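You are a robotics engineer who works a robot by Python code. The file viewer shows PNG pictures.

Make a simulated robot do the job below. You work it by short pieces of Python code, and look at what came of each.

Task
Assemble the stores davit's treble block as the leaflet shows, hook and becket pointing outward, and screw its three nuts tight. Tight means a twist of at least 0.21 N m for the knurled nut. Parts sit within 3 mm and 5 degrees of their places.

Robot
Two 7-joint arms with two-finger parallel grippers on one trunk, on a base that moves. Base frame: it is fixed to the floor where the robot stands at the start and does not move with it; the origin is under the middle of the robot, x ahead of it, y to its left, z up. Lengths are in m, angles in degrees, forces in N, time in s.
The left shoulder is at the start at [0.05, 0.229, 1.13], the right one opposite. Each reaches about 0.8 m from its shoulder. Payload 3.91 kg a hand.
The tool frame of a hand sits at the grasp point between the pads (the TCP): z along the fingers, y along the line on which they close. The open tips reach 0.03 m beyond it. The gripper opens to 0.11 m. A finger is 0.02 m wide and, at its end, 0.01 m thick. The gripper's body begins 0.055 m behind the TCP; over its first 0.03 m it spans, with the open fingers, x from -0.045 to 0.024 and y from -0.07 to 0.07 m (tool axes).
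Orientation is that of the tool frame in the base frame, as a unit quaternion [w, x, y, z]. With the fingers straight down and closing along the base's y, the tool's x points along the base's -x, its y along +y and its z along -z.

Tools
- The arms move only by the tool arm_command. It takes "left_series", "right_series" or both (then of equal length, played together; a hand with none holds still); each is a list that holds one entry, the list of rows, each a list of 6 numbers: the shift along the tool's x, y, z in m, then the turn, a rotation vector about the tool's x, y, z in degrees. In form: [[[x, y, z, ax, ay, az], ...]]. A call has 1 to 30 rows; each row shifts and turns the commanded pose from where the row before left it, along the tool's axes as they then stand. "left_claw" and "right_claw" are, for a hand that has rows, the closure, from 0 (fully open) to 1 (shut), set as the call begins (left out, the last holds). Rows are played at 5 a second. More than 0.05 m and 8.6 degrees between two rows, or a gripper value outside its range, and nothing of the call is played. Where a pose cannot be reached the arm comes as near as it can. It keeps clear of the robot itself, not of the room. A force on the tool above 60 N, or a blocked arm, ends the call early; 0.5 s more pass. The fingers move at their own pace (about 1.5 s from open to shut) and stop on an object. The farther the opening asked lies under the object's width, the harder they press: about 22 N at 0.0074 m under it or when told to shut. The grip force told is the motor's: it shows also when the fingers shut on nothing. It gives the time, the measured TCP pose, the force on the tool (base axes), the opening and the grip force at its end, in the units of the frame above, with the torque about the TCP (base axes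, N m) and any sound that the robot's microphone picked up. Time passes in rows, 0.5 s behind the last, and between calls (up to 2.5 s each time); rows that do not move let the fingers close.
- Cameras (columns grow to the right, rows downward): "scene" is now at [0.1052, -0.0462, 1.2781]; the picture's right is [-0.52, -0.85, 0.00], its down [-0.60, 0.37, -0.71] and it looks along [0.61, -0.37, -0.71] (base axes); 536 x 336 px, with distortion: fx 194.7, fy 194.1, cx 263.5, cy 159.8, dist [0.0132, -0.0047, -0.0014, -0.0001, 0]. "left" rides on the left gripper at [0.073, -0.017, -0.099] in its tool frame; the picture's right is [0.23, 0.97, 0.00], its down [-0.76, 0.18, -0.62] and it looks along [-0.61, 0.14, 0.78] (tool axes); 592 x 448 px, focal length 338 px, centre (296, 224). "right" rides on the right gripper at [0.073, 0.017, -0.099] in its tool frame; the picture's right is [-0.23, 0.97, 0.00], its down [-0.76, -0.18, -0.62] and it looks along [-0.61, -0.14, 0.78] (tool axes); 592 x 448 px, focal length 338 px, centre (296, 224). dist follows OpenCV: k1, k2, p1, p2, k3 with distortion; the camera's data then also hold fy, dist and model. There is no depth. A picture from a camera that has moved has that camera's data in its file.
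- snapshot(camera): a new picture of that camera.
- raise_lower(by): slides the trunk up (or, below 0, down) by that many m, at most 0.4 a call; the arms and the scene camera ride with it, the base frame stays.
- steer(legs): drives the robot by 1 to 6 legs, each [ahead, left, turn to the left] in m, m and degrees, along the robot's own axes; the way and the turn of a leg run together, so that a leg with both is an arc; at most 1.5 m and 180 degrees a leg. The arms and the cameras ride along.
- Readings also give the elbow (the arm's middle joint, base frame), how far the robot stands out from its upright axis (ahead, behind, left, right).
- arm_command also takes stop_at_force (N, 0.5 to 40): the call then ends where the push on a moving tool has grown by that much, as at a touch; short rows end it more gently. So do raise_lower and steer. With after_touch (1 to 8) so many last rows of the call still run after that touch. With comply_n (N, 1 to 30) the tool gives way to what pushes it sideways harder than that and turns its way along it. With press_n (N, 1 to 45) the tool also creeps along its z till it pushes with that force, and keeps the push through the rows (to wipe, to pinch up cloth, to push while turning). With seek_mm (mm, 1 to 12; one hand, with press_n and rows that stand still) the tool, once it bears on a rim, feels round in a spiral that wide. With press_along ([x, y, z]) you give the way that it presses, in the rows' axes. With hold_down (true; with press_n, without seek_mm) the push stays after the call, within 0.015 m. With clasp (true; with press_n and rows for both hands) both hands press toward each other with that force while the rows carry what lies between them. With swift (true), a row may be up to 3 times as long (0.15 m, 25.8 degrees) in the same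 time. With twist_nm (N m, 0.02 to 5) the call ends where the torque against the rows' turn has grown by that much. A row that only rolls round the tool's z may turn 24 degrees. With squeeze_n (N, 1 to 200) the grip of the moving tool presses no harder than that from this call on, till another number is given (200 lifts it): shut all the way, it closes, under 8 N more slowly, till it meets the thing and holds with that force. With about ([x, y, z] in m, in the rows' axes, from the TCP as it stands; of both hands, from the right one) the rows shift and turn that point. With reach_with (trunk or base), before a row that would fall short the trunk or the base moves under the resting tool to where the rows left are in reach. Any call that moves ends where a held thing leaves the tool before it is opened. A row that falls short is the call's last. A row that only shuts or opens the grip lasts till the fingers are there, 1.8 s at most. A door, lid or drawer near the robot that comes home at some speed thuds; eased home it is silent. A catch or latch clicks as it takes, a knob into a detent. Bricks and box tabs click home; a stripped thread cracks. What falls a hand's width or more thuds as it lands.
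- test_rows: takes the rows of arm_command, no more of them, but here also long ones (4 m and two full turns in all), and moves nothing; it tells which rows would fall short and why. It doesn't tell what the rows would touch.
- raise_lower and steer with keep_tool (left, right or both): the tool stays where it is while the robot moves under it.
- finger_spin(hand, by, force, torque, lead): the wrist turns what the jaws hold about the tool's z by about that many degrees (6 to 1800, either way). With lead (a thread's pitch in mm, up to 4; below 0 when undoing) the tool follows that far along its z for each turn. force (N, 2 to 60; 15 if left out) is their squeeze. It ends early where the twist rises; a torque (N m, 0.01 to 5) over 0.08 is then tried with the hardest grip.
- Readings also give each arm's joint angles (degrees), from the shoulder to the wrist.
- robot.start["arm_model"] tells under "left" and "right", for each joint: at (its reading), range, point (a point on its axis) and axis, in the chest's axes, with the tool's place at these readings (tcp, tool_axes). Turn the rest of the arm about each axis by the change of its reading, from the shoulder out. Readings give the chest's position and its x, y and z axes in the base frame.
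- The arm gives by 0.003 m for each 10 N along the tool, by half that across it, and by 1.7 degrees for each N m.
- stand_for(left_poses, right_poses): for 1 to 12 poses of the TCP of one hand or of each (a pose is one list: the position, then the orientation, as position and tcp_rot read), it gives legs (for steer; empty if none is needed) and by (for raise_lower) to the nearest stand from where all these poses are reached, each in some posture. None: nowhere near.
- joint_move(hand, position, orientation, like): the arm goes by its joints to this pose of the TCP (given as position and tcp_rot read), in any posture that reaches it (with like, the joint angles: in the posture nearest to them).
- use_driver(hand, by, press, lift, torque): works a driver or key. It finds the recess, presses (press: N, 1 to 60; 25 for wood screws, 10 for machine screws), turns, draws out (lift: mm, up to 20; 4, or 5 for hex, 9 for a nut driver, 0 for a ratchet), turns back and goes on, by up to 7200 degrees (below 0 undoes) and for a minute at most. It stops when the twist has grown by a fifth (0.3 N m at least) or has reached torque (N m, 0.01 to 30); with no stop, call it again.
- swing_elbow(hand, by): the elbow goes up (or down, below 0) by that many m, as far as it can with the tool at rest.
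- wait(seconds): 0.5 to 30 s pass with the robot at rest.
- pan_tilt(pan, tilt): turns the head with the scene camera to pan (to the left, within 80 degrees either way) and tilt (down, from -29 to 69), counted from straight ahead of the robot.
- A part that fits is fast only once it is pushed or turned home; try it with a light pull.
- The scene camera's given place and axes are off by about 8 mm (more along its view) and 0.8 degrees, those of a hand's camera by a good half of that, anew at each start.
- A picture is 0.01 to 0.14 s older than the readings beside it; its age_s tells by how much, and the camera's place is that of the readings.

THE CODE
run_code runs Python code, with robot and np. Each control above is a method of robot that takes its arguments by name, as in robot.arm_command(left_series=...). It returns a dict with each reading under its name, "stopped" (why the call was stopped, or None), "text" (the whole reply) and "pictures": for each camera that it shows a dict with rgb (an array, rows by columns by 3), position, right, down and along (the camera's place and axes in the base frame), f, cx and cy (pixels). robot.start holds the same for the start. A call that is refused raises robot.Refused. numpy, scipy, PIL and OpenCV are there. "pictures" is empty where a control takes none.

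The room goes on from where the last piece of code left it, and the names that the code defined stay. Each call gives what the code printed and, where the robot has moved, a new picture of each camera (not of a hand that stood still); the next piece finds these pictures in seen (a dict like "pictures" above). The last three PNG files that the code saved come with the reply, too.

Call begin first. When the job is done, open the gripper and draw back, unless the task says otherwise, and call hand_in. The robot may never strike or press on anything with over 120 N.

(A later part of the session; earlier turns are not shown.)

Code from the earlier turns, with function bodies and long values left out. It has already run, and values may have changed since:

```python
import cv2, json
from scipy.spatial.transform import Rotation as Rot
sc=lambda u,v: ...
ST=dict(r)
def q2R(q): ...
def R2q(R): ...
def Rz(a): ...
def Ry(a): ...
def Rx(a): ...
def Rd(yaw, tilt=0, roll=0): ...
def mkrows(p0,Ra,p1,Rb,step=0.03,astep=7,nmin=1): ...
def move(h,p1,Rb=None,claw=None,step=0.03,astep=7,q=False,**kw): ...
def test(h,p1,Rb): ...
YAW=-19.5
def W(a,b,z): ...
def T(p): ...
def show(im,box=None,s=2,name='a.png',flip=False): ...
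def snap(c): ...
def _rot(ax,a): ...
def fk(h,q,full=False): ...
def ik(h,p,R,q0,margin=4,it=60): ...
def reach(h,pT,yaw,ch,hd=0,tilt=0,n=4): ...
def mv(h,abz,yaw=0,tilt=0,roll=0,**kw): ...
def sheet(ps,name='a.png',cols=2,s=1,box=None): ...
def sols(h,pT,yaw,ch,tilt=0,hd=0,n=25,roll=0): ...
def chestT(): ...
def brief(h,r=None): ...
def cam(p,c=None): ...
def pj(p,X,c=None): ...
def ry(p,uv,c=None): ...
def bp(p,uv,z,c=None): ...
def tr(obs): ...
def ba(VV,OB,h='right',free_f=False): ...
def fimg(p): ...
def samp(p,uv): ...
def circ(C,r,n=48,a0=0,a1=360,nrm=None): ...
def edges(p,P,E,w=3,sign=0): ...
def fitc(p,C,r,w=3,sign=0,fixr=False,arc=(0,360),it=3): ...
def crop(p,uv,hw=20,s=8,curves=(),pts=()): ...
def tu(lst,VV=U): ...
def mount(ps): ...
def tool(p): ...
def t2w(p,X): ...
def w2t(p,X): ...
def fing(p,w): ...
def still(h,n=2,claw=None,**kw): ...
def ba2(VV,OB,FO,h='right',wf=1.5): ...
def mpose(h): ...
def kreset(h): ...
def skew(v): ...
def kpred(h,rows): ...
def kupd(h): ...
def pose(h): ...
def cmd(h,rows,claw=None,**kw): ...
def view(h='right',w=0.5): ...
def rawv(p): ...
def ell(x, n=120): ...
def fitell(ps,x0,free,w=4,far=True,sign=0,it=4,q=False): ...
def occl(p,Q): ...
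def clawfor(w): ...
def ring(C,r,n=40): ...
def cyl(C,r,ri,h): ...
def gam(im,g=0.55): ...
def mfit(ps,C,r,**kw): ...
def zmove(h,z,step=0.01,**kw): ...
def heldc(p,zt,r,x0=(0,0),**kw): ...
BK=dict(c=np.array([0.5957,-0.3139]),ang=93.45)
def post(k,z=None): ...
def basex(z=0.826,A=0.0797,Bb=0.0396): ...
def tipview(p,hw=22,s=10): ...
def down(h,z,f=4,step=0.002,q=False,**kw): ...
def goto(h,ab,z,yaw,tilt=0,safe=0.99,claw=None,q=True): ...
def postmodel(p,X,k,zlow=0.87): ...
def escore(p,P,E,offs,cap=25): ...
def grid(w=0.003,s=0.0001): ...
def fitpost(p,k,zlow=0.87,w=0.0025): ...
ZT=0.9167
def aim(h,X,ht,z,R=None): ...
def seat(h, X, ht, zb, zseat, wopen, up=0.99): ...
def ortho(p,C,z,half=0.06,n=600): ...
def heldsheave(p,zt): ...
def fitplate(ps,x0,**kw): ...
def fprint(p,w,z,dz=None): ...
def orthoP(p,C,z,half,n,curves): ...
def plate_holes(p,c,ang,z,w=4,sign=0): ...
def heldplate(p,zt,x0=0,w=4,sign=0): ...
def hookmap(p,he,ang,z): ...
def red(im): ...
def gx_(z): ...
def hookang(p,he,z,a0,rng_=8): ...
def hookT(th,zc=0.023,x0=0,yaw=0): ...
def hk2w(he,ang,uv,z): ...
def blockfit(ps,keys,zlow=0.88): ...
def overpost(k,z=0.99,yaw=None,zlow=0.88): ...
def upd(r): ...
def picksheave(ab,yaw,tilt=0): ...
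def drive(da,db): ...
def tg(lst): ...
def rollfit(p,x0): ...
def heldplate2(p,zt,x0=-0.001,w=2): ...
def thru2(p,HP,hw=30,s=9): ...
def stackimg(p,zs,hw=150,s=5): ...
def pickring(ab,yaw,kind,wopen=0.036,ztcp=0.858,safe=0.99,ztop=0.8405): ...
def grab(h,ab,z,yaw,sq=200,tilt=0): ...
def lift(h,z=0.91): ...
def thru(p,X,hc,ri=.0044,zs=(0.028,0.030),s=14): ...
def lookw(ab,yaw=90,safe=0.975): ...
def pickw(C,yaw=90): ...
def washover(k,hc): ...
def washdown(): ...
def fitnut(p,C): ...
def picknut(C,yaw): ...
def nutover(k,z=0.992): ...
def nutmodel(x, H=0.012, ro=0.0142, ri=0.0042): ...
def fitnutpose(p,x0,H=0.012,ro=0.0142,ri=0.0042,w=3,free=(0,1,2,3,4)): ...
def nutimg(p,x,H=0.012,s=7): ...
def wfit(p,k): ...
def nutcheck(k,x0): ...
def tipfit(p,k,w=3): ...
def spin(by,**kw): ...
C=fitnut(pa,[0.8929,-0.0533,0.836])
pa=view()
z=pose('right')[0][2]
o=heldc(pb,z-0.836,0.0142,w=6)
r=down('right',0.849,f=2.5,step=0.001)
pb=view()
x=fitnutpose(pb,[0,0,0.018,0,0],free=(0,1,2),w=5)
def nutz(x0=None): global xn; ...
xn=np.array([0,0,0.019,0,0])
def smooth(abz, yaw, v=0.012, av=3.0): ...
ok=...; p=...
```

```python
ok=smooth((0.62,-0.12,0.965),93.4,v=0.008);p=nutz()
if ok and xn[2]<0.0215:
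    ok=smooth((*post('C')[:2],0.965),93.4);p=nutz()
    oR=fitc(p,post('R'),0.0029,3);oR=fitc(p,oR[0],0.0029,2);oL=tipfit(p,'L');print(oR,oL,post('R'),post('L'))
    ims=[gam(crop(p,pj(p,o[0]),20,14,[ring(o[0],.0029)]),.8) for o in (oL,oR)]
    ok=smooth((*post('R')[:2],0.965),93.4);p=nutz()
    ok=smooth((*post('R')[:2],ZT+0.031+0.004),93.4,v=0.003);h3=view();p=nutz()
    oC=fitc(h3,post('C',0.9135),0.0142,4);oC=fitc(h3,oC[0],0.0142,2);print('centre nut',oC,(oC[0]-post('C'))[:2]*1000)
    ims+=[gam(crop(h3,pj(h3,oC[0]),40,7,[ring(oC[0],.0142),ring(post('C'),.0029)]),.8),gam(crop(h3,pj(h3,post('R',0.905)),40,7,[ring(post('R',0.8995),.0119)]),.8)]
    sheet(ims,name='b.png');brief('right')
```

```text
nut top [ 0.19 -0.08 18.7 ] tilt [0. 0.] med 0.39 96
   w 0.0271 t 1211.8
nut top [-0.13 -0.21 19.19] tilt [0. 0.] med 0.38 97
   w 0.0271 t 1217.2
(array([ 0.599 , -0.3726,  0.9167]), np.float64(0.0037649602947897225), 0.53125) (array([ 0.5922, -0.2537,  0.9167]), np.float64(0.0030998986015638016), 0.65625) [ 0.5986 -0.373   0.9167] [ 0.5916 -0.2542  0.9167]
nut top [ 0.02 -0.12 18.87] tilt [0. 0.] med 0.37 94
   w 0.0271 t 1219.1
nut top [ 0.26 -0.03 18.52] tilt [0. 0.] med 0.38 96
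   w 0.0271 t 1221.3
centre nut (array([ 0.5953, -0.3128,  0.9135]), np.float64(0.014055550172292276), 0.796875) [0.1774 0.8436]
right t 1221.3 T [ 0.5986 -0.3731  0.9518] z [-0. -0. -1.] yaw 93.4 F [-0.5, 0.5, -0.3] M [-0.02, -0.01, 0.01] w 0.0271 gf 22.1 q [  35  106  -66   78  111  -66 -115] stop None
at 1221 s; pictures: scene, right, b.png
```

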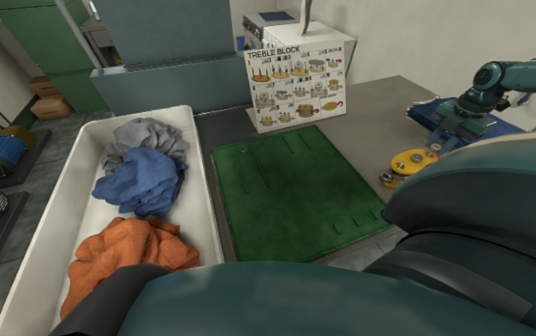

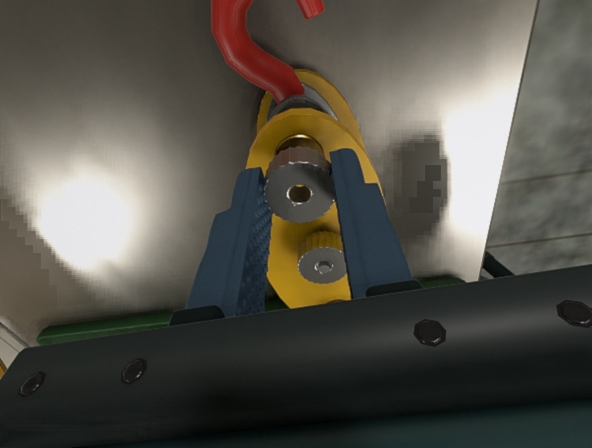

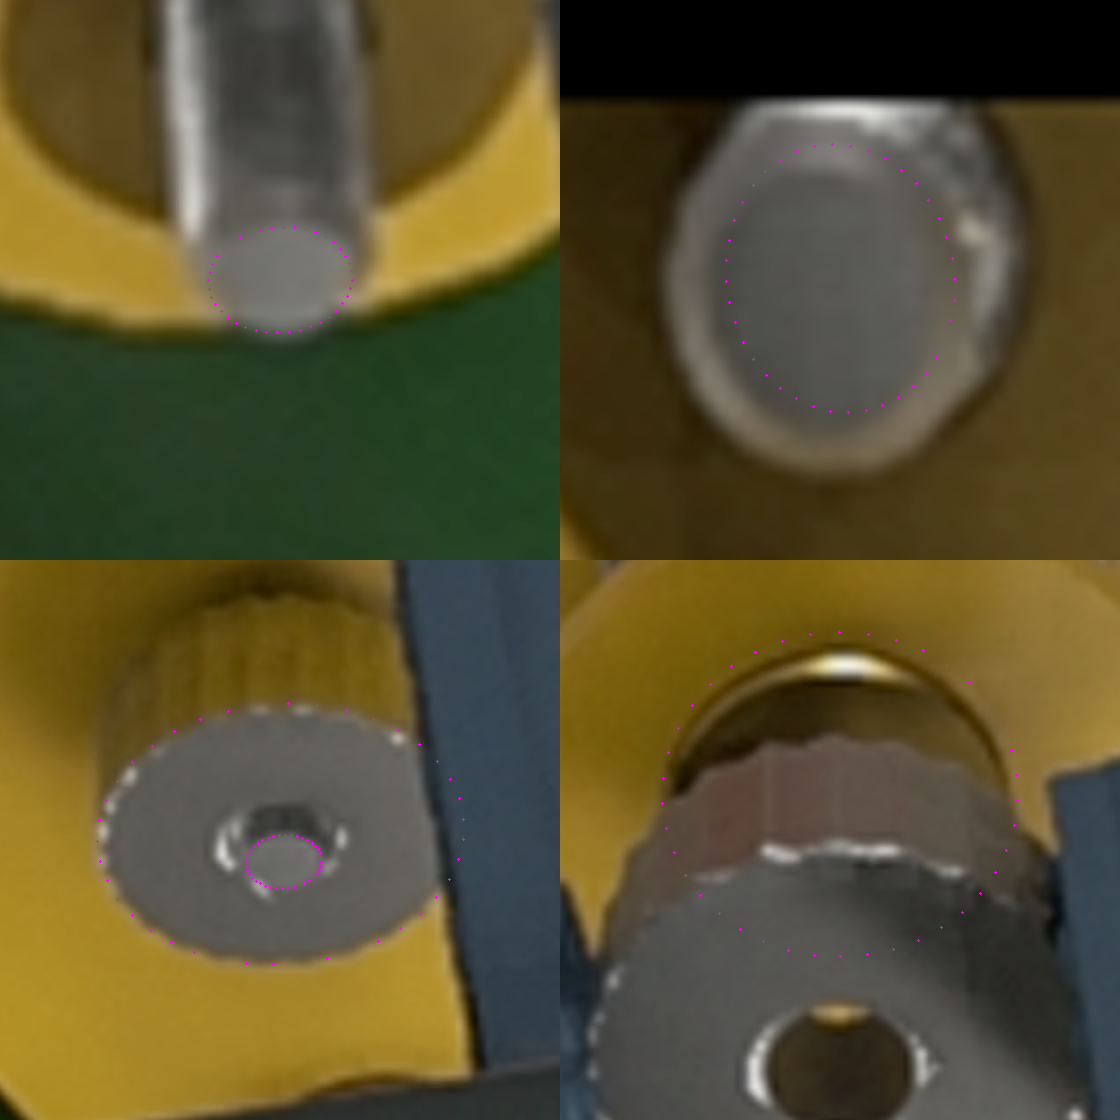

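```python
cmd('right',[[-0.0004,0,0,0,0,0]])
r=down('right',ZT+0.031-0.011,f=3,step=0.0006)
print('underside rel tip',(pose('right')[0][2]-0.031-ZT)*1000,(mpose('right')[0][2]-0.031-ZT)*1000)
h3=view();p=nutz();print(ST['right_mean force'])
sheet([nutimg(h3,xn)],cols=1,name='b.png')
```

```text
right t 1227.0 T [ 0.5986 -0.3727  0.939 ] z [-0. -0. -1.] yaw 93.4 F [0.0, 1.4, -0.6] M [0.01, 0.03, -0.02] w 0.0271 gf 21.7 q [  35  105  -67   77  111  -64 -115] stop stopped in row 24 (right hand): the force on the tool changed by as much as was asked; the commanded pose now lies on the row's line, as far along as the tool got 
underside rel tip -8.700000000000042 -8.700000000000042
nut top [-0.1  -0.14 19.37] tilt [0. 0.] med 0.23 99
   w 0.0271 t 1227.5
[-0.6, 0.69, -0.58]
at 1227 s; pictures: scene, right, b.png
```

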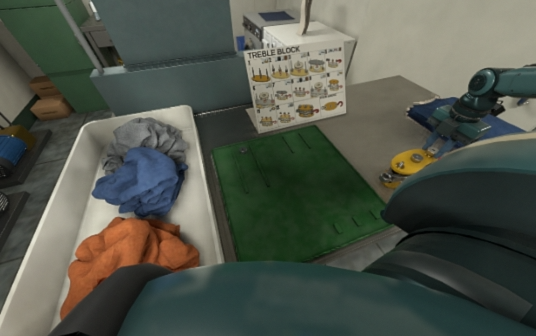

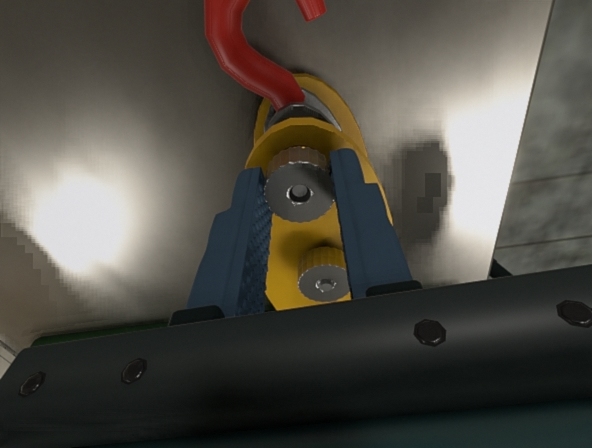

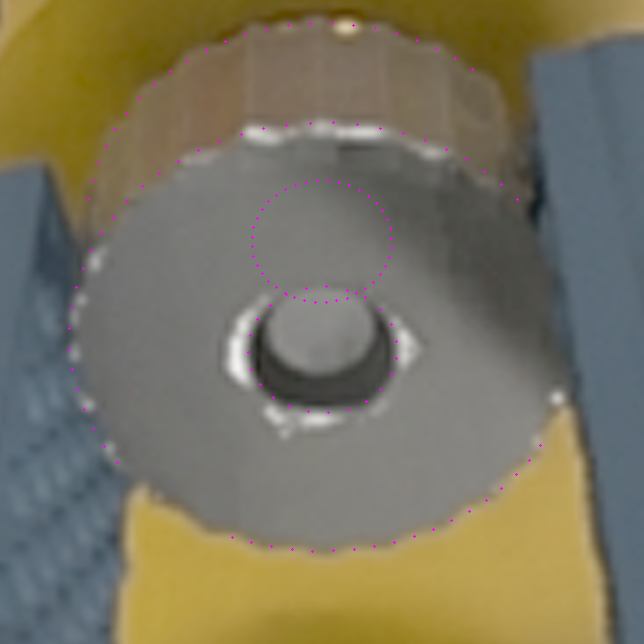

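```python
def startnut(k):
    pc=T(pose('right')[0])
    r=cmd('right',[[0]*6]*3+[[0,0,0,0,0,10]]*18+[[0]*6]*2,press_n=3,twist_nm=0.15)
    brief('right')
    if r['stopped']: return False
    z=pose('right')[0][2]
    still('right',3,clawfor(0.037))
    mv('right',(pc[0],pc[1],pc[2]-0.0006),3,astep=8,q=True)
    mv('right',(pc[0],pc[1],pc[2]-0.0006),93.4,astep=8)
    return True
if startnut('R'):
    h3=view();x0_=fitnutpose(h3,[0,0,0.019,0,0],free=(0,1,2))
    r=spin(1080,force=15,lead=1.25)
    h4=view();x=fitnutpose(h4,[0,0,0.0195,0,0],free=(0,1,2));print('nut top',t2w(h4,x[:3]))
    sheet([nutimg(h3,x0_),nutimg(h4,x)],name='b.png')
```

```text
right t 1232.2 T [ 0.5992 -0.3732  0.9379] z [ 0.001 -0.003 -1.   ] yaw -86.6 F [-2.1, -1.7, 2.5] M [0.02, 0.01, 0.04] w 0.0271 gf 22.0 q [ 20 108 -58  77 118 -59  63] stop None 
right t 1238.8 T [ 0.5984 -0.3725  0.9384] z [-0.002  0.001 -1.   ] yaw 93.4 F [-0.6, -0.2, 0.1] M [0.0, -0.02, 0.01] w 0.037 gf 0.2 q [  37  105  -68   77  110  -65 -115] stop None 
nut top [ 0.96 -0.63 20.45] tilt [0. 0.] med 0.37 101
right t 1297.2 T [ 0.5984 -0.3734  0.9335] z [-0.002  0.011 -1.   ] yaw -86.8 F [-0.3, 0.0, 0.2] M [0.03, 0.0, -0.01] w 0.0421 gf 0.1 q [ 30 106 -64  76 114 -62  63] stop None 
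['fingers rolled: 1080.0', 'strokes: 7'] ['clock: 1297.2', 'left_position: [0.6333, 0.3413, 1.2406]']
nut top [-0.77 -0.13 19.72] tilt [0. 0.] med 0.38 88
nut top [ 0.5982 -0.3739  0.9138]
at 1298 s; pictures: scene, right, b.png
```

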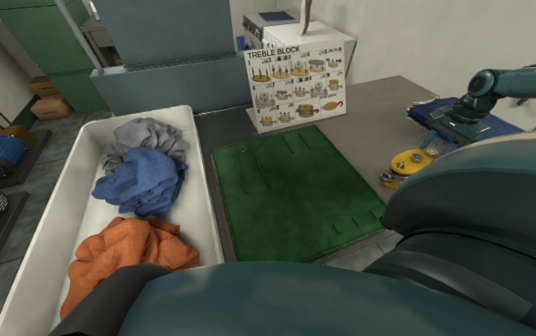

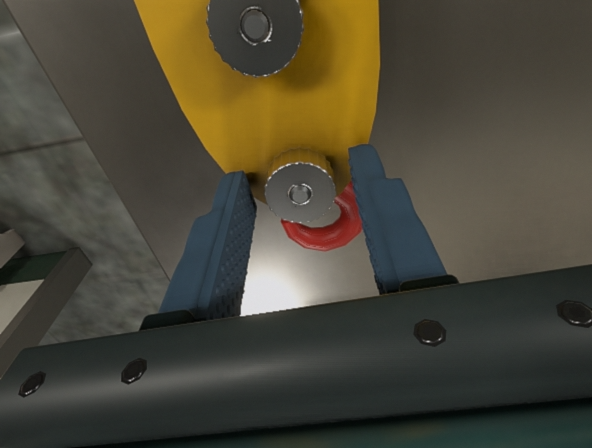

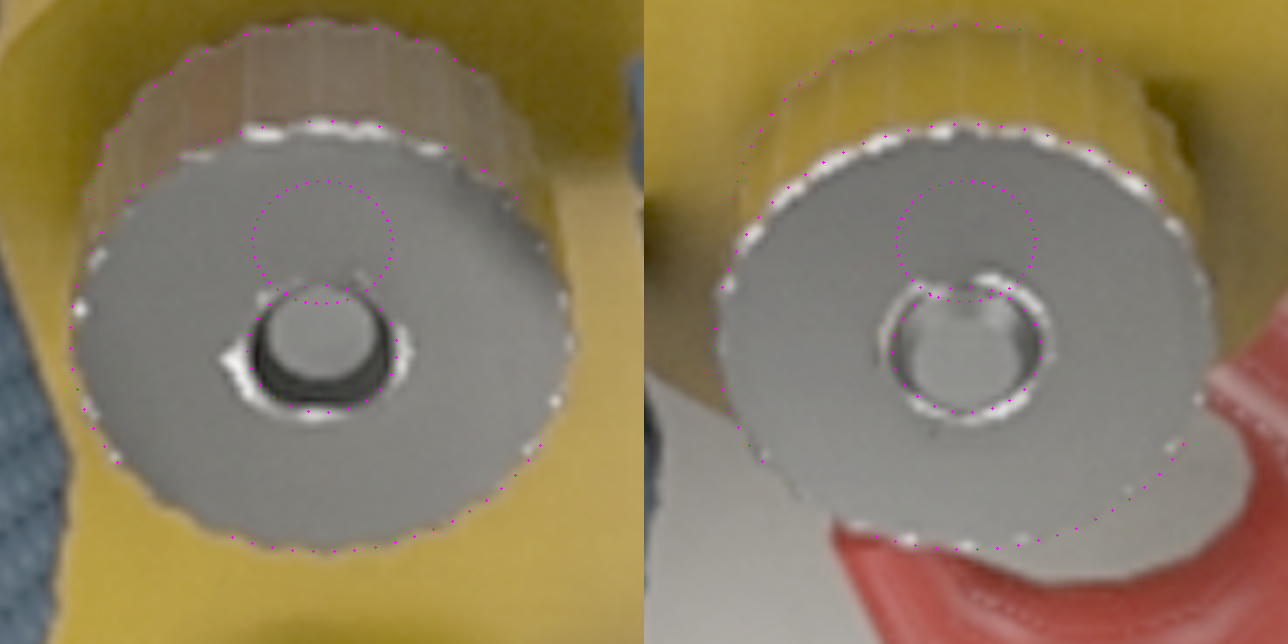

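```python
zmove('right',0.99,step=0.01,q=True)
mv('right',(0.62,-0.30,0.99),0,astep=8,q=True)
r=mv('right',(0.75,-0.02,0.96),0)
r=test('right',W(0.8805,0.1483,0.853),Rd(YAW+0))
if 'every row' in r['text']:
    r=goto('right',(0.8805,0.1483),0.89,0,claw=clawfor(0.036),safe=0.95,q=False);print('elbow',T(ST['right_elbow']))
    pa=view();C=fitnut(pa,[0.8805,0.1483,0.836])
    show(gam(crop(pa,pj(pa,C),110,4,cyl(C,.0142,.0042,.012)+[fprint(pa,.036,.8235),fprint(pa,.036,.832)])),s=1,name='b.png')
```

```text
right t 1304.7 T [ 0.7515 -0.0203  0.9593] z [-0.    -0.002 -1.   ] yaw -0.2 F [0.2, -0.4, -0.1] M [0.02, 0.0, -0.01] w 0.0421 gf 0.1 q [  48   60  -43  100   72 -103   39] stop None 
every row is in reach
right t 1307.4 T [0.8807 0.1483 0.8898] z [ 0. -0. -1.] yaw -0.0 F [-0.4, 0.9, 0.0] M [-0.02, -0.02, -0.01] w 0.0362 gf 0.0 q [ 64  21 -56  54  57 -94  34] stop None 
elbow [ 0.6181 -0.0009  1.0706]
nut (array([0.8803, 0.1483, 0.836 ]), np.float64(0.014080241742335043), 1.0) (array([0.8803, 0.1483, 0.836 ]), np.float64(0.004173637947688756), 1.0)
at 1308 s; pictures: scene, right, b.png
```

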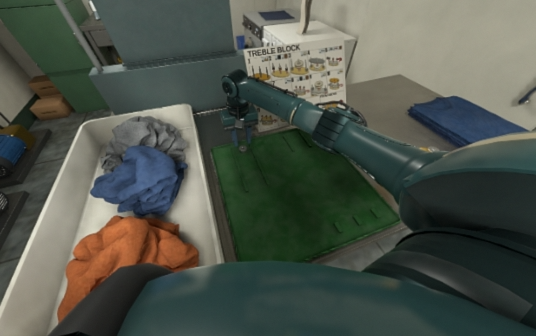

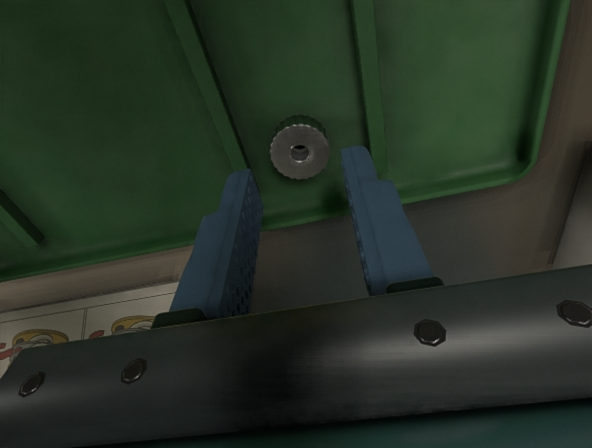

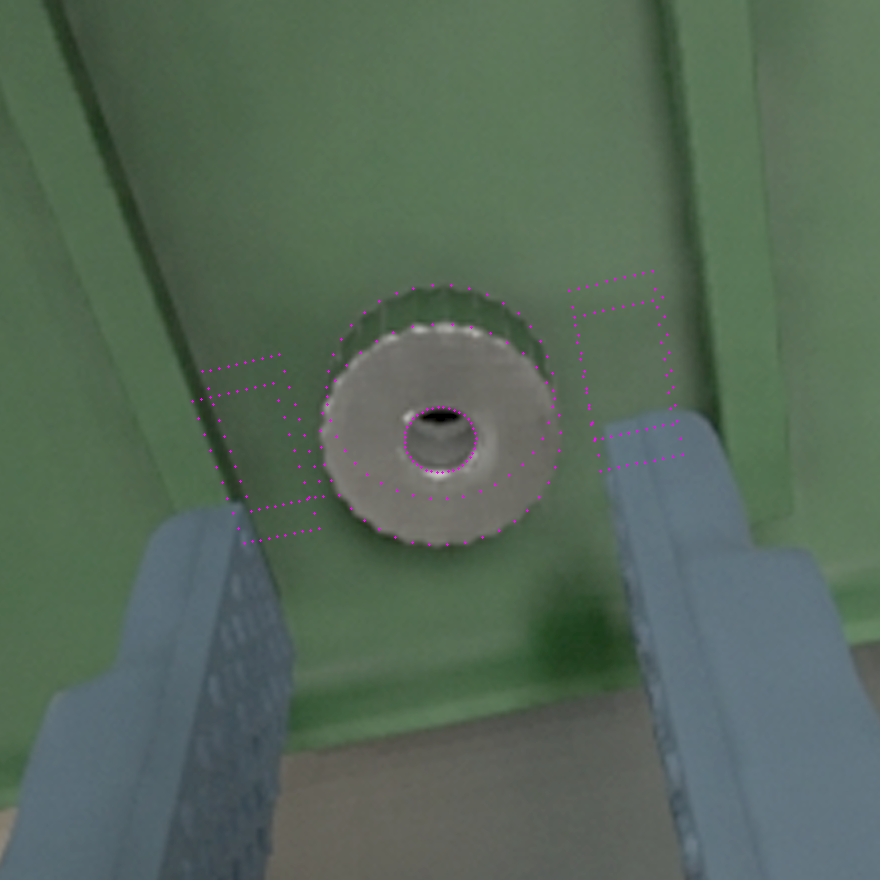

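```python
still('right',2,clawfor(0.0335))
mv('right',(C[0],C[1]+0.0008,0.871),0,step=0.005,q=True)
pa=view();o=heldc(pa,pose('right')[0][2]-0.836,0.0142,w=5);print(o)
if abs(o[0][1]+0.0006)>0.0012: print('off')
else:
    r=down('right',0.849,f=2.5,step=0.001)
pb=view();x=fitnutpose(pb,[0,0,0.019,0,0],free=(0,1,2),w=5)
show(gam(crop(pb,pj(pb,t2w(pb,[0,0,.025])),110,4,[t2w(pb,nutmodel(x)[0])])),s=1,name='b.png')
```

```text
(array([-0.0009, -0.0014,  0.0348]), np.float64(0.01410176958872368), 0.96875)
right t 1314.8 T [0.8801 0.1491 0.854 ] z [-0. -0. -1.] yaw 0.0 F [0.5, 0.2, 0.6] M [0.03, -0.02, -0.01] w 0.0334 gf 0.1 q [ 62  19 -57  51  55 -89  32] stop stopped in row 20 (right hand): the force on the tool changed by as much as was asked; the commanded pose now lies on the row's line, as far along as the tool got 
nut top [-1.67 -1.47 19.17] tilt [0. 0.] med 0.22 97
at 1315 s; pictures: scene, right, b.png
```

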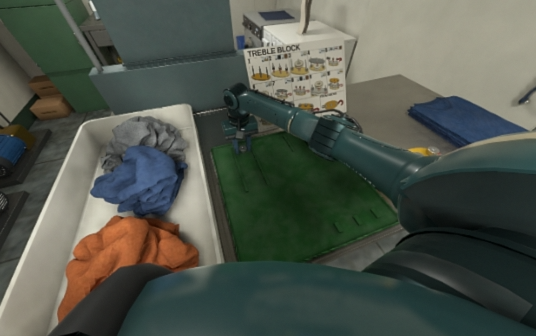

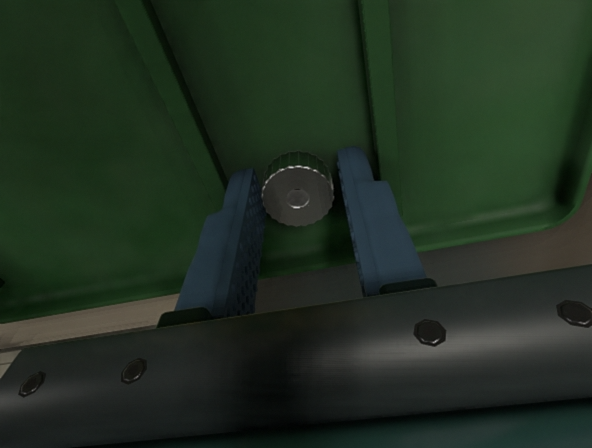

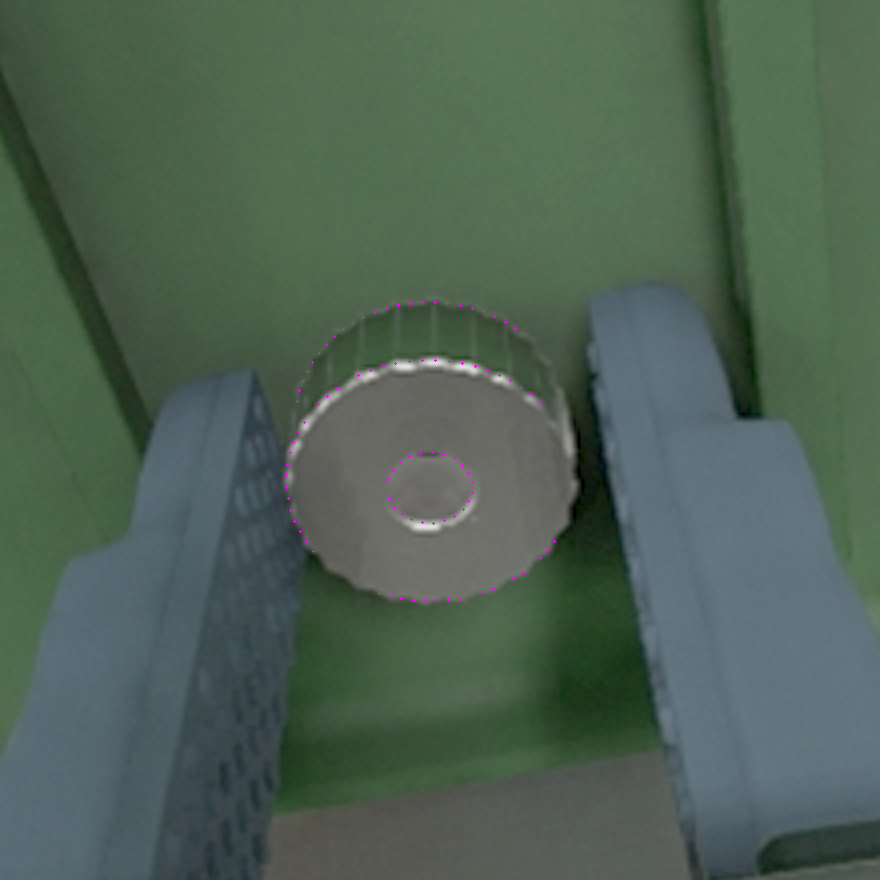

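```python
cmd('right',[[-0.0008,-0.0006,0,0,0,0],[0]*6])
still('right',6,1.0,squeeze_n=200);brief('right')
xn=np.array([0,0,0.019,0,0]);nutz()
ok=lift('right',0.882);p=nutz()
for wp,yw in [((0.78,0.08,0.882),25),((0.69,-0.02,0.882),60),((0.62,-0.12,0.885),93.4)]:
    if not ok or xn[2]>0.0225: break
    ok=smooth(wp,yw);p=nutz();print('elbow',T(ST['right_elbow']))
brief('right');sheet([nutimg(p,xn)],cols=1,name='b.png')
```

```text
right t 1317.4 T [0.8809 0.1483 0.8543] z [-0. -0. -1.] yaw 0.0 F [0.1, -0.2, 0.2] M [-0.02, -0.02, -0.02] w 0.027 gf 21.8 q [ 62  19 -56  51  55 -89  32] stop None 
nut top [-1.06 -0.23 19.37] tilt [0. 0.] med 0.38 96
   w 0.027 t 1317.4
nut top [-1.34 -0.23 19.8 ] tilt [0. 0.] med 0.22 94
   w 0.027 t 1322.9
nut top [-1.45 -0.25 20.01] tilt [0. 0.] med 0.26 87
   w 0.027 t 1326.4
elbow [ 0.5556 -0.1203  1.0472]
nut top [-0.67 -0.2  18.84] tilt [0. 0.] med 0.22 98
   w 0.027 t 1330.5
elbow [ 0.4654 -0.2176  1.1061]
nut top [-0.64 -0.06 18.82] tilt [0. 0.] med 0.38 95
   w 0.027 t 1334.4
elbow [ 0.3867 -0.2534  1.2083]
right t 1334.4 T [ 0.62   -0.1201  0.8851] z [-0.001  0.001 -1.   ] yaw 93.4 F [-0.3, -0.3, -0.7] M [-0.01, -0.05, 0.0] w 0.027 gf 21.9 q [ 30  96 -57 118  82 -64 -59] stop None
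at 1334 s; pictures: scene, right, b.png
```

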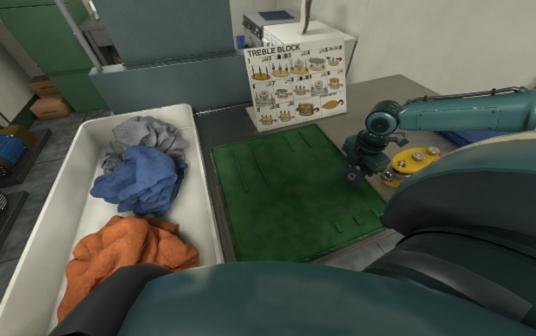

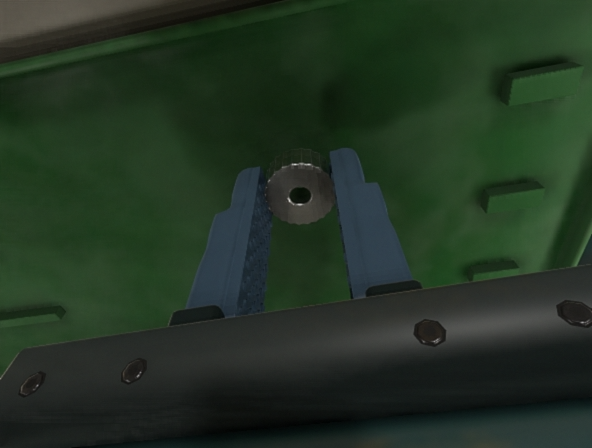

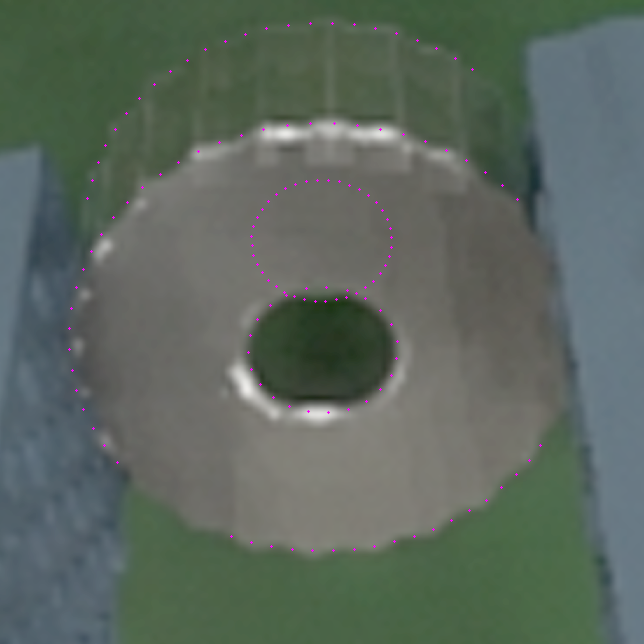

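```python
ok=smooth((0.62,-0.12,0.96),93.4,v=0.008);p=nutz()
if ok and xn[2]<0.0215:
    ok=smooth((0.590,-0.222,0.96),93.4);h2=view();p=nutz()
    X,im=fitpost(h2,'L',0.92,w=0.002);print(X,(X-post('L'))*1000);oL=tipfit(h2,'L');print(oL)
    ow=wfit(h2,'L');print(ow)
    hn=np.array([-0.0009,-0.0002,0.019]);off=T(pose('right')[1]@hn)
    XL=(X+post('L'))/2 if np.linalg.norm(X-post('L'))<0.0015 else post('L')
    ok=smooth((XL[0]-off[0],XL[1]-off[1],0.96),93.4)
    ok=smooth((XL[0]-off[0],XL[1]-off[1],ZT+0.031+0.004),93.4,v=0.003);h3=view();p=nutz()
    ims=[cv2.resize(im,(560,560)),gam(crop(h2,pj(h2,post('L',0.905)),40,7,[ring(post('L',0.8995),.0119),ring(post('L'),.0029)]),.8),gam(crop(h3,pj(h3,post('C')),40,7,[ring(post('C'),.0029)]),.8),gam(crop(h3,pj(h3,post('L',0.905)),40,7,[ring(post('L',0.8995),.0119)]),.8)]
    sheet(ims,name='b.png');brief('right')
```

```text
nut top [-0.66 -0.04 18.83] tilt [0. 0.] med 0.4 100
   w 0.027 t 1337.7
nut top [-0.54 -0.05 18.6 ] tilt [0. 0.] med 0.35 101
   w 0.027 t 1341.5
[ 0.593  -0.2524  0.9167] [1.4 1.8 0. ]
(array([ 0.5915, -0.2542,  0.9167]), np.float64(0.0031001249603190904), 0.484375)
(array([ 0.5917, -0.2537,  0.8995]), np.float64(0.011900101619967095), 0.5)
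nut top [-0.63 -0.05 18.72] tilt [0. 0.] med 0.38 101
   w 0.027 t 1344.5
right t 1344.5 T [ 0.5914 -0.2552  0.9515] z [ 0.  0. -1.] yaw 93.4 F [0.0, -0.1, 0.0] M [0.01, 0.0, 0.0] w 0.027 gf 22.2 q [ 37 113 -64 106 103 -62 -91] stop None
at 1345 s; pictures: scene, right, b.png
```

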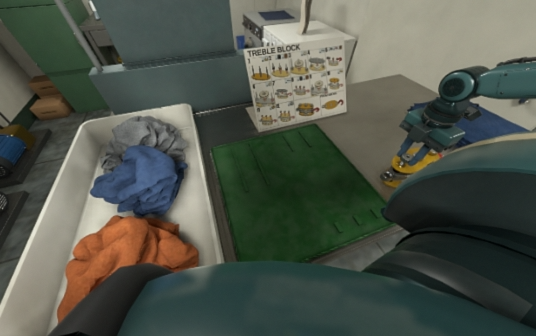

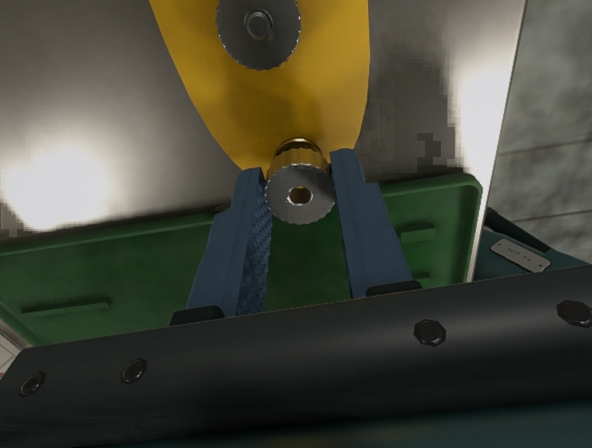

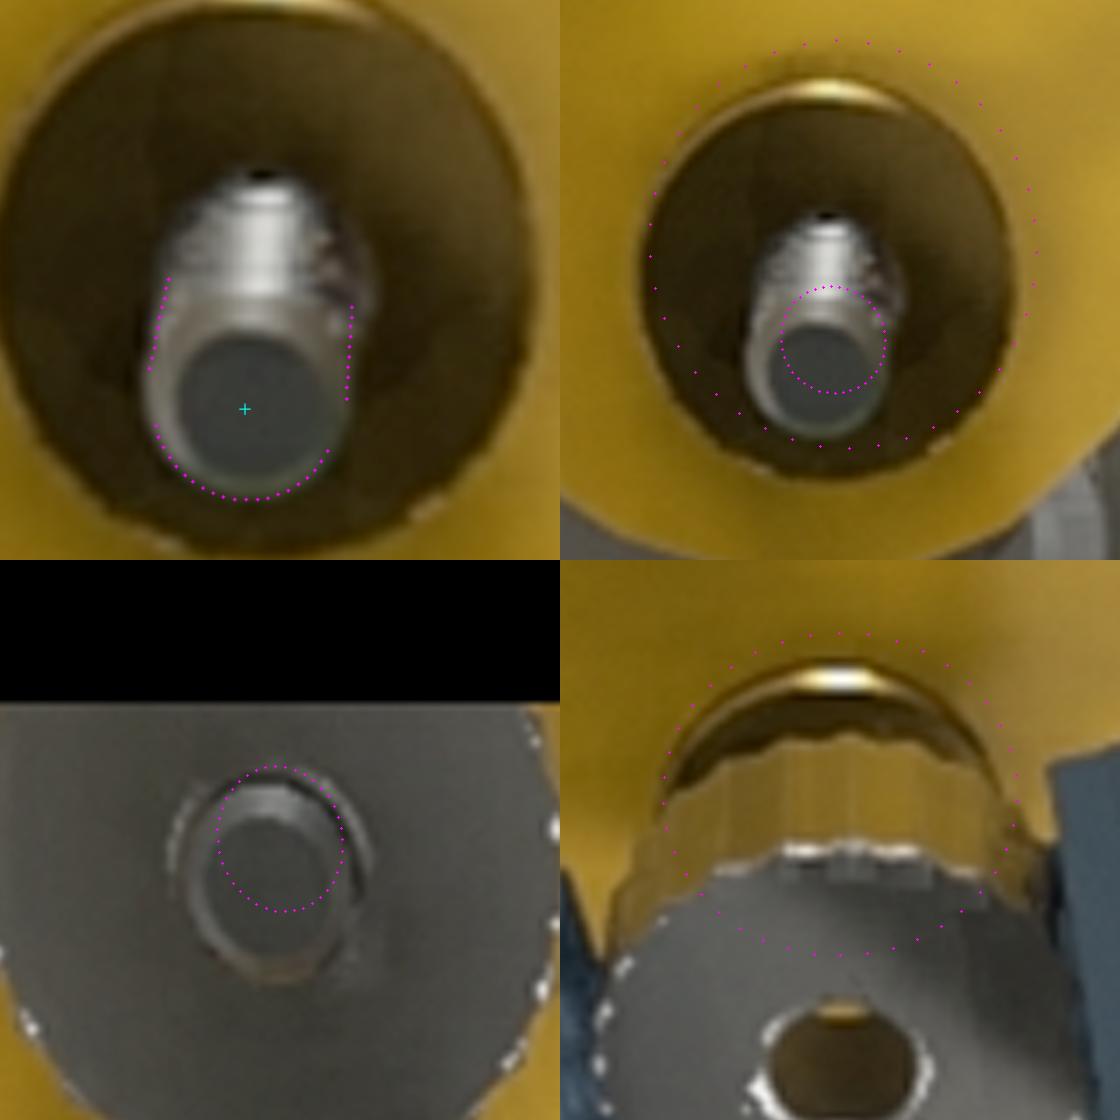

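```python
BK['c']=BK['c']+np.array([0.0009,0.0019])
cmd('right',[[-0.0015,-0.0007,0,0,0,0],[0]*6,[0]*6]);h3=view();p=nutz();brief('right')
print(np.round(w2t(h3,post('L'))*1000,2))
ims=[gam(crop(h3,pj(h3,post('C')),40,7,[ring(post('C'),.0029)]),.8),gam(crop(h3,pj(h3,post('L',0.905)),40,7,[ring(post('L',0.8995),.0119)]),.8)]
sheet(ims,name='b.png')
```

```text
nut top [-0.66 -0.08 18.74] tilt [0. 0.] med 0.39 100
   w 0.027 t 1345.7
right t 1345.7 T [ 0.592  -0.2536  0.9514] z [ 0.     0.001 -1.   ] yaw 93.4 F [-0.1, 0.3, -0.9] M [0.0, -0.02, 0.02] w 0.027 gf 22.0 q [ 37 113 -64 106 103 -62 -91] stop None 
[-1.29 -0.58 34.67]
at 1346 s; pictures: scene, b.png
```

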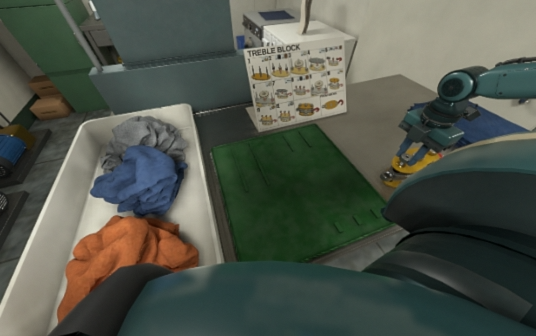

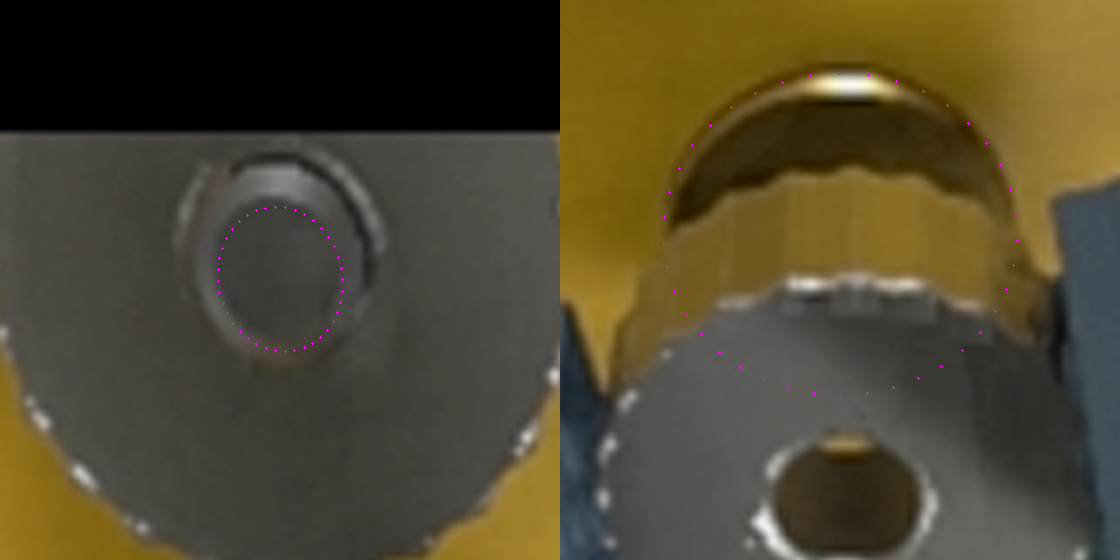

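```python
r=down('right',ZT+0.031-0.011,f=3,step=0.0006)
print('underside rel tip',(pose('right')[0][2]-0.031-ZT)*1000,(mpose('right')[0][2]-0.031-ZT)*1000)
h3=view();p=nutz();print(ST['right_mean force'])
sheet([nutimg(h3,xn)],cols=1,name='b.png')
```

```text
right t 1350.9 T [ 0.592  -0.2536  0.9379] z [ 0.     0.001 -1.   ] yaw 93.4 F [-0.4, 0.6, -0.7] M [0.0, 0.01, 0.0] w 0.027 gf 22.3 q [ 36 112 -65 105 102 -60 -90] stop stopped in row 23 (right hand): the force on the tool changed by as much as was asked; the commanded pose now lies on the row's line, as far along as the tool got 
underside rel tip -9.800000000000031 -9.800000000000031
nut top [-0.66 -0.   18.89] tilt [0. 0.] med 0.39 101
   w 0.027 t 1351.4
[0.27, 0.4, -0.05]
at 1351 s; pictures: scene, right, b.png
```

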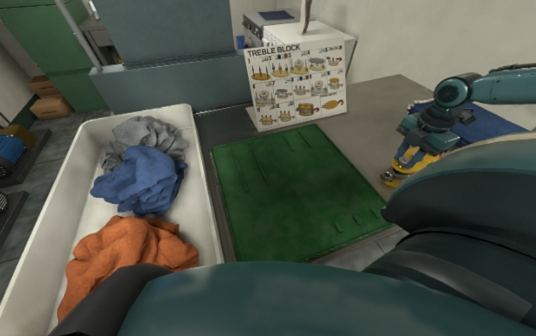

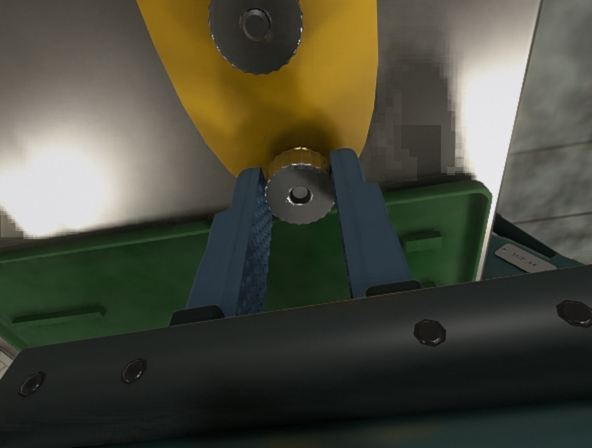

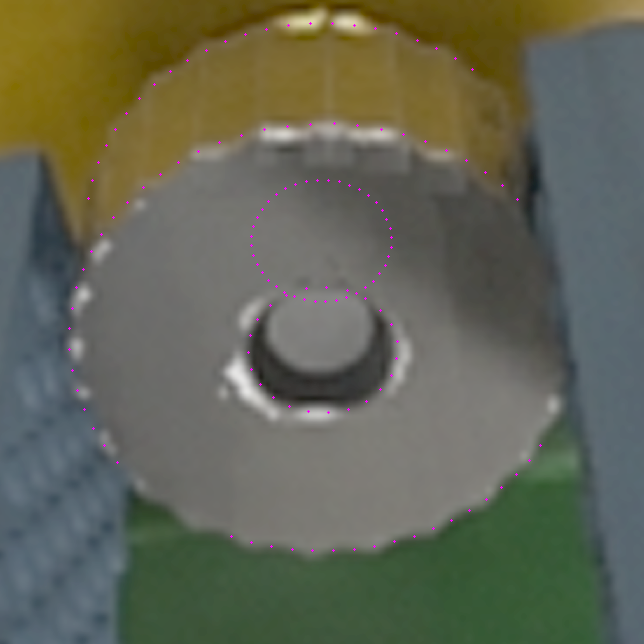

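```python
still('right',3,clawfor(0.036))
cmd('right',[[-0.0006,-0.0002,-0.0003,0,0,0],[0]*6])
still('right',4,1.0,squeeze_n=200);brief('right')
if startnut('L'):
    h3=view();x0_=fitnutpose(h3,[0,0,0.019,0,0],free=(0,1,2))
    r=spin(1080,force=15,lead=1.25)
    h4=view();x=fitnutpose(h4,[0,0,0.0195,0,0],free=(0,1,2));print('nut top',t2w(h4,x[:3]))
    sheet([nutimg(h3,x0_),nutimg(h4,x)],name='b.png')
```

```text
right t 1354.1 T [ 0.5922 -0.253   0.9377] z [-0.     0.001 -1.   ] yaw 93.4 F [-1.9, -0.5, -0.8] M [-0.01, -0.01, 0.03] w 0.0269 gf 22.1 q [ 36 112 -65 106 102 -60 -91] stop None 
right t 1358.9 T [ 0.5919 -0.2547  0.9375] z [-0.004 -0.002 -1.   ] yaw -86.8 F [-1.6, -1.0, 2.1] M [-0.1, -0.13, 0.03] w 0.0269 gf 21.6 q [ 22 115 -57 106 107 -53  88] stop None 
right t 1365.7 T [ 0.592  -0.2529  0.9372] z [ 0.001  0.001 -1.   ] yaw 93.5 F [-0.7, -0.4, 0.7] M [-0.02, -0.01, -0.04] w 0.0368 gf 0.1 q [ 36 112 -65 106 102 -59 -91] stop None 
nut top [ 1.58  0.25 18.62] tilt [0. 0.] med 0.39 101
right t 1425.5 T [ 0.5912 -0.2538  0.9339] z [-0.001  0.006 -1.   ] yaw -86.8 F [0.7, -0.7, 0.2] M [0.0, -0.04, -0.04] w 0.0423 gf 0.1 q [ 17 116 -56 105 110 -50  86] stop None 
['fingers rolled: 1080.0', 'strokes: 7'] ['clock: 1425.5', 'left_position: [0.6333, 0.3413, 1.2406]']
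nut top [-0.72 -0.15 18.87] tilt [0. 0.] med 0.22 98
nut top [ 0.5911 -0.2544  0.915 ]
at 1426 s; pictures: scene, right, b.png
```

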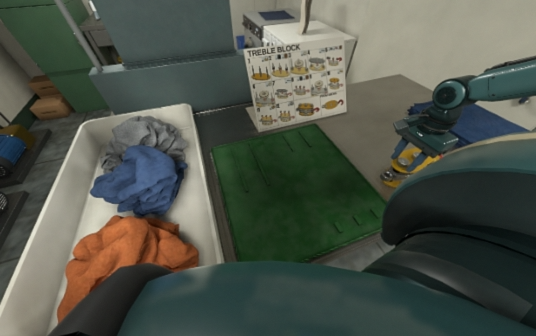

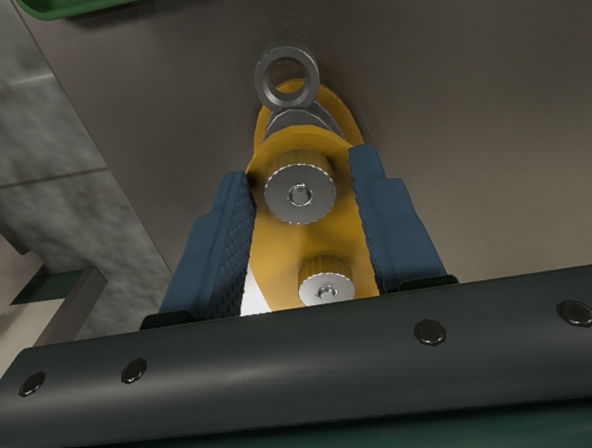

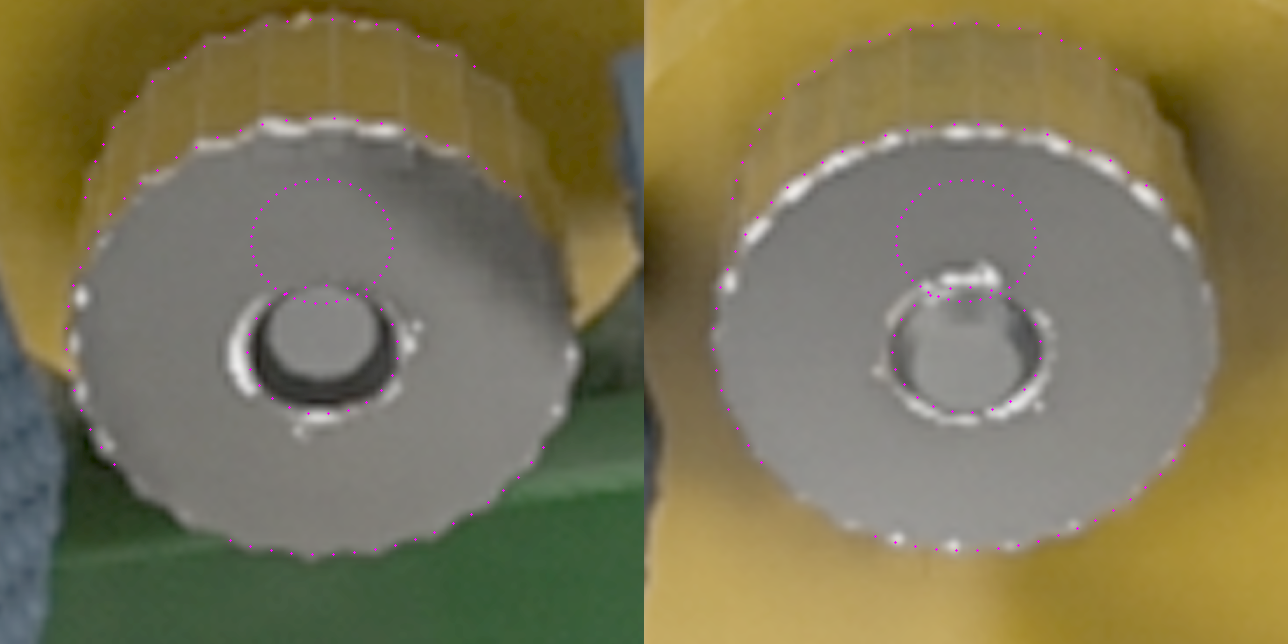

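```python
zmove('right',0.99,step=0.01,q=True)
mv('right',(0.592,-0.275,0.99),-86.6,q=True);b1=view()
mv('right',(0.595,-0.31,1.01),0,astep=8,q=True);b2=view()
mv('right',(0.597,-0.345,1.0),93.4,astep=8,q=True);b3=view()
def nuts(p,keys):
    out={}
    for k in keys:
        o=fitc(p,post(k,0.9143 if k!='C' else 0.9137),0.0142,6);o=fitc(p,o[0],0.0142,2);out[k]=o[0];print(k,o)
    return out
N1=nuts(b1,'LC');N2=nuts(b2,'LCR');N3=nuts(b3,'CR')
d=N2['L']-N2['R'];print('ang',np.degrees(np.arctan2(d[1],d[0])),np.linalg.norm(d))
sheet([gam(b1['rgb'],.8),gam(b2['rgb'],.8),gam(b3['rgb'],.8)],cols=2,name='b.png',s=1.3)
```

```text
L (array([ 0.5911, -0.2552,  0.9143]), np.float64(0.013679193497357961), 0.984375)
C (array([ 0.595 , -0.3143,  0.9137]), np.float64(0.014279162185466512), 0.984375)
L (array([ 0.592 , -0.255 ,  0.9143]), np.float64(0.014180817374198787), 0.9375)
C (array([ 0.5962, -0.3146,  0.9137]), np.float64(0.01376512447322223), 0.921875)
R (array([ 0.6   , -0.3744,  0.9143]), np.float64(0.013814247252566976), 0.734375)
C (array([ 0.5954, -0.3135,  0.9137]), np.float64(0.014167928222556685), 0.953125)
R (array([ 0.5991, -0.3728,  0.9143]), np.float64(0.01384110282562991), 0.875)
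ang 93.80178182513633 0.11970001543474414
at 1435 s; pictures: scene, right, b.png
```

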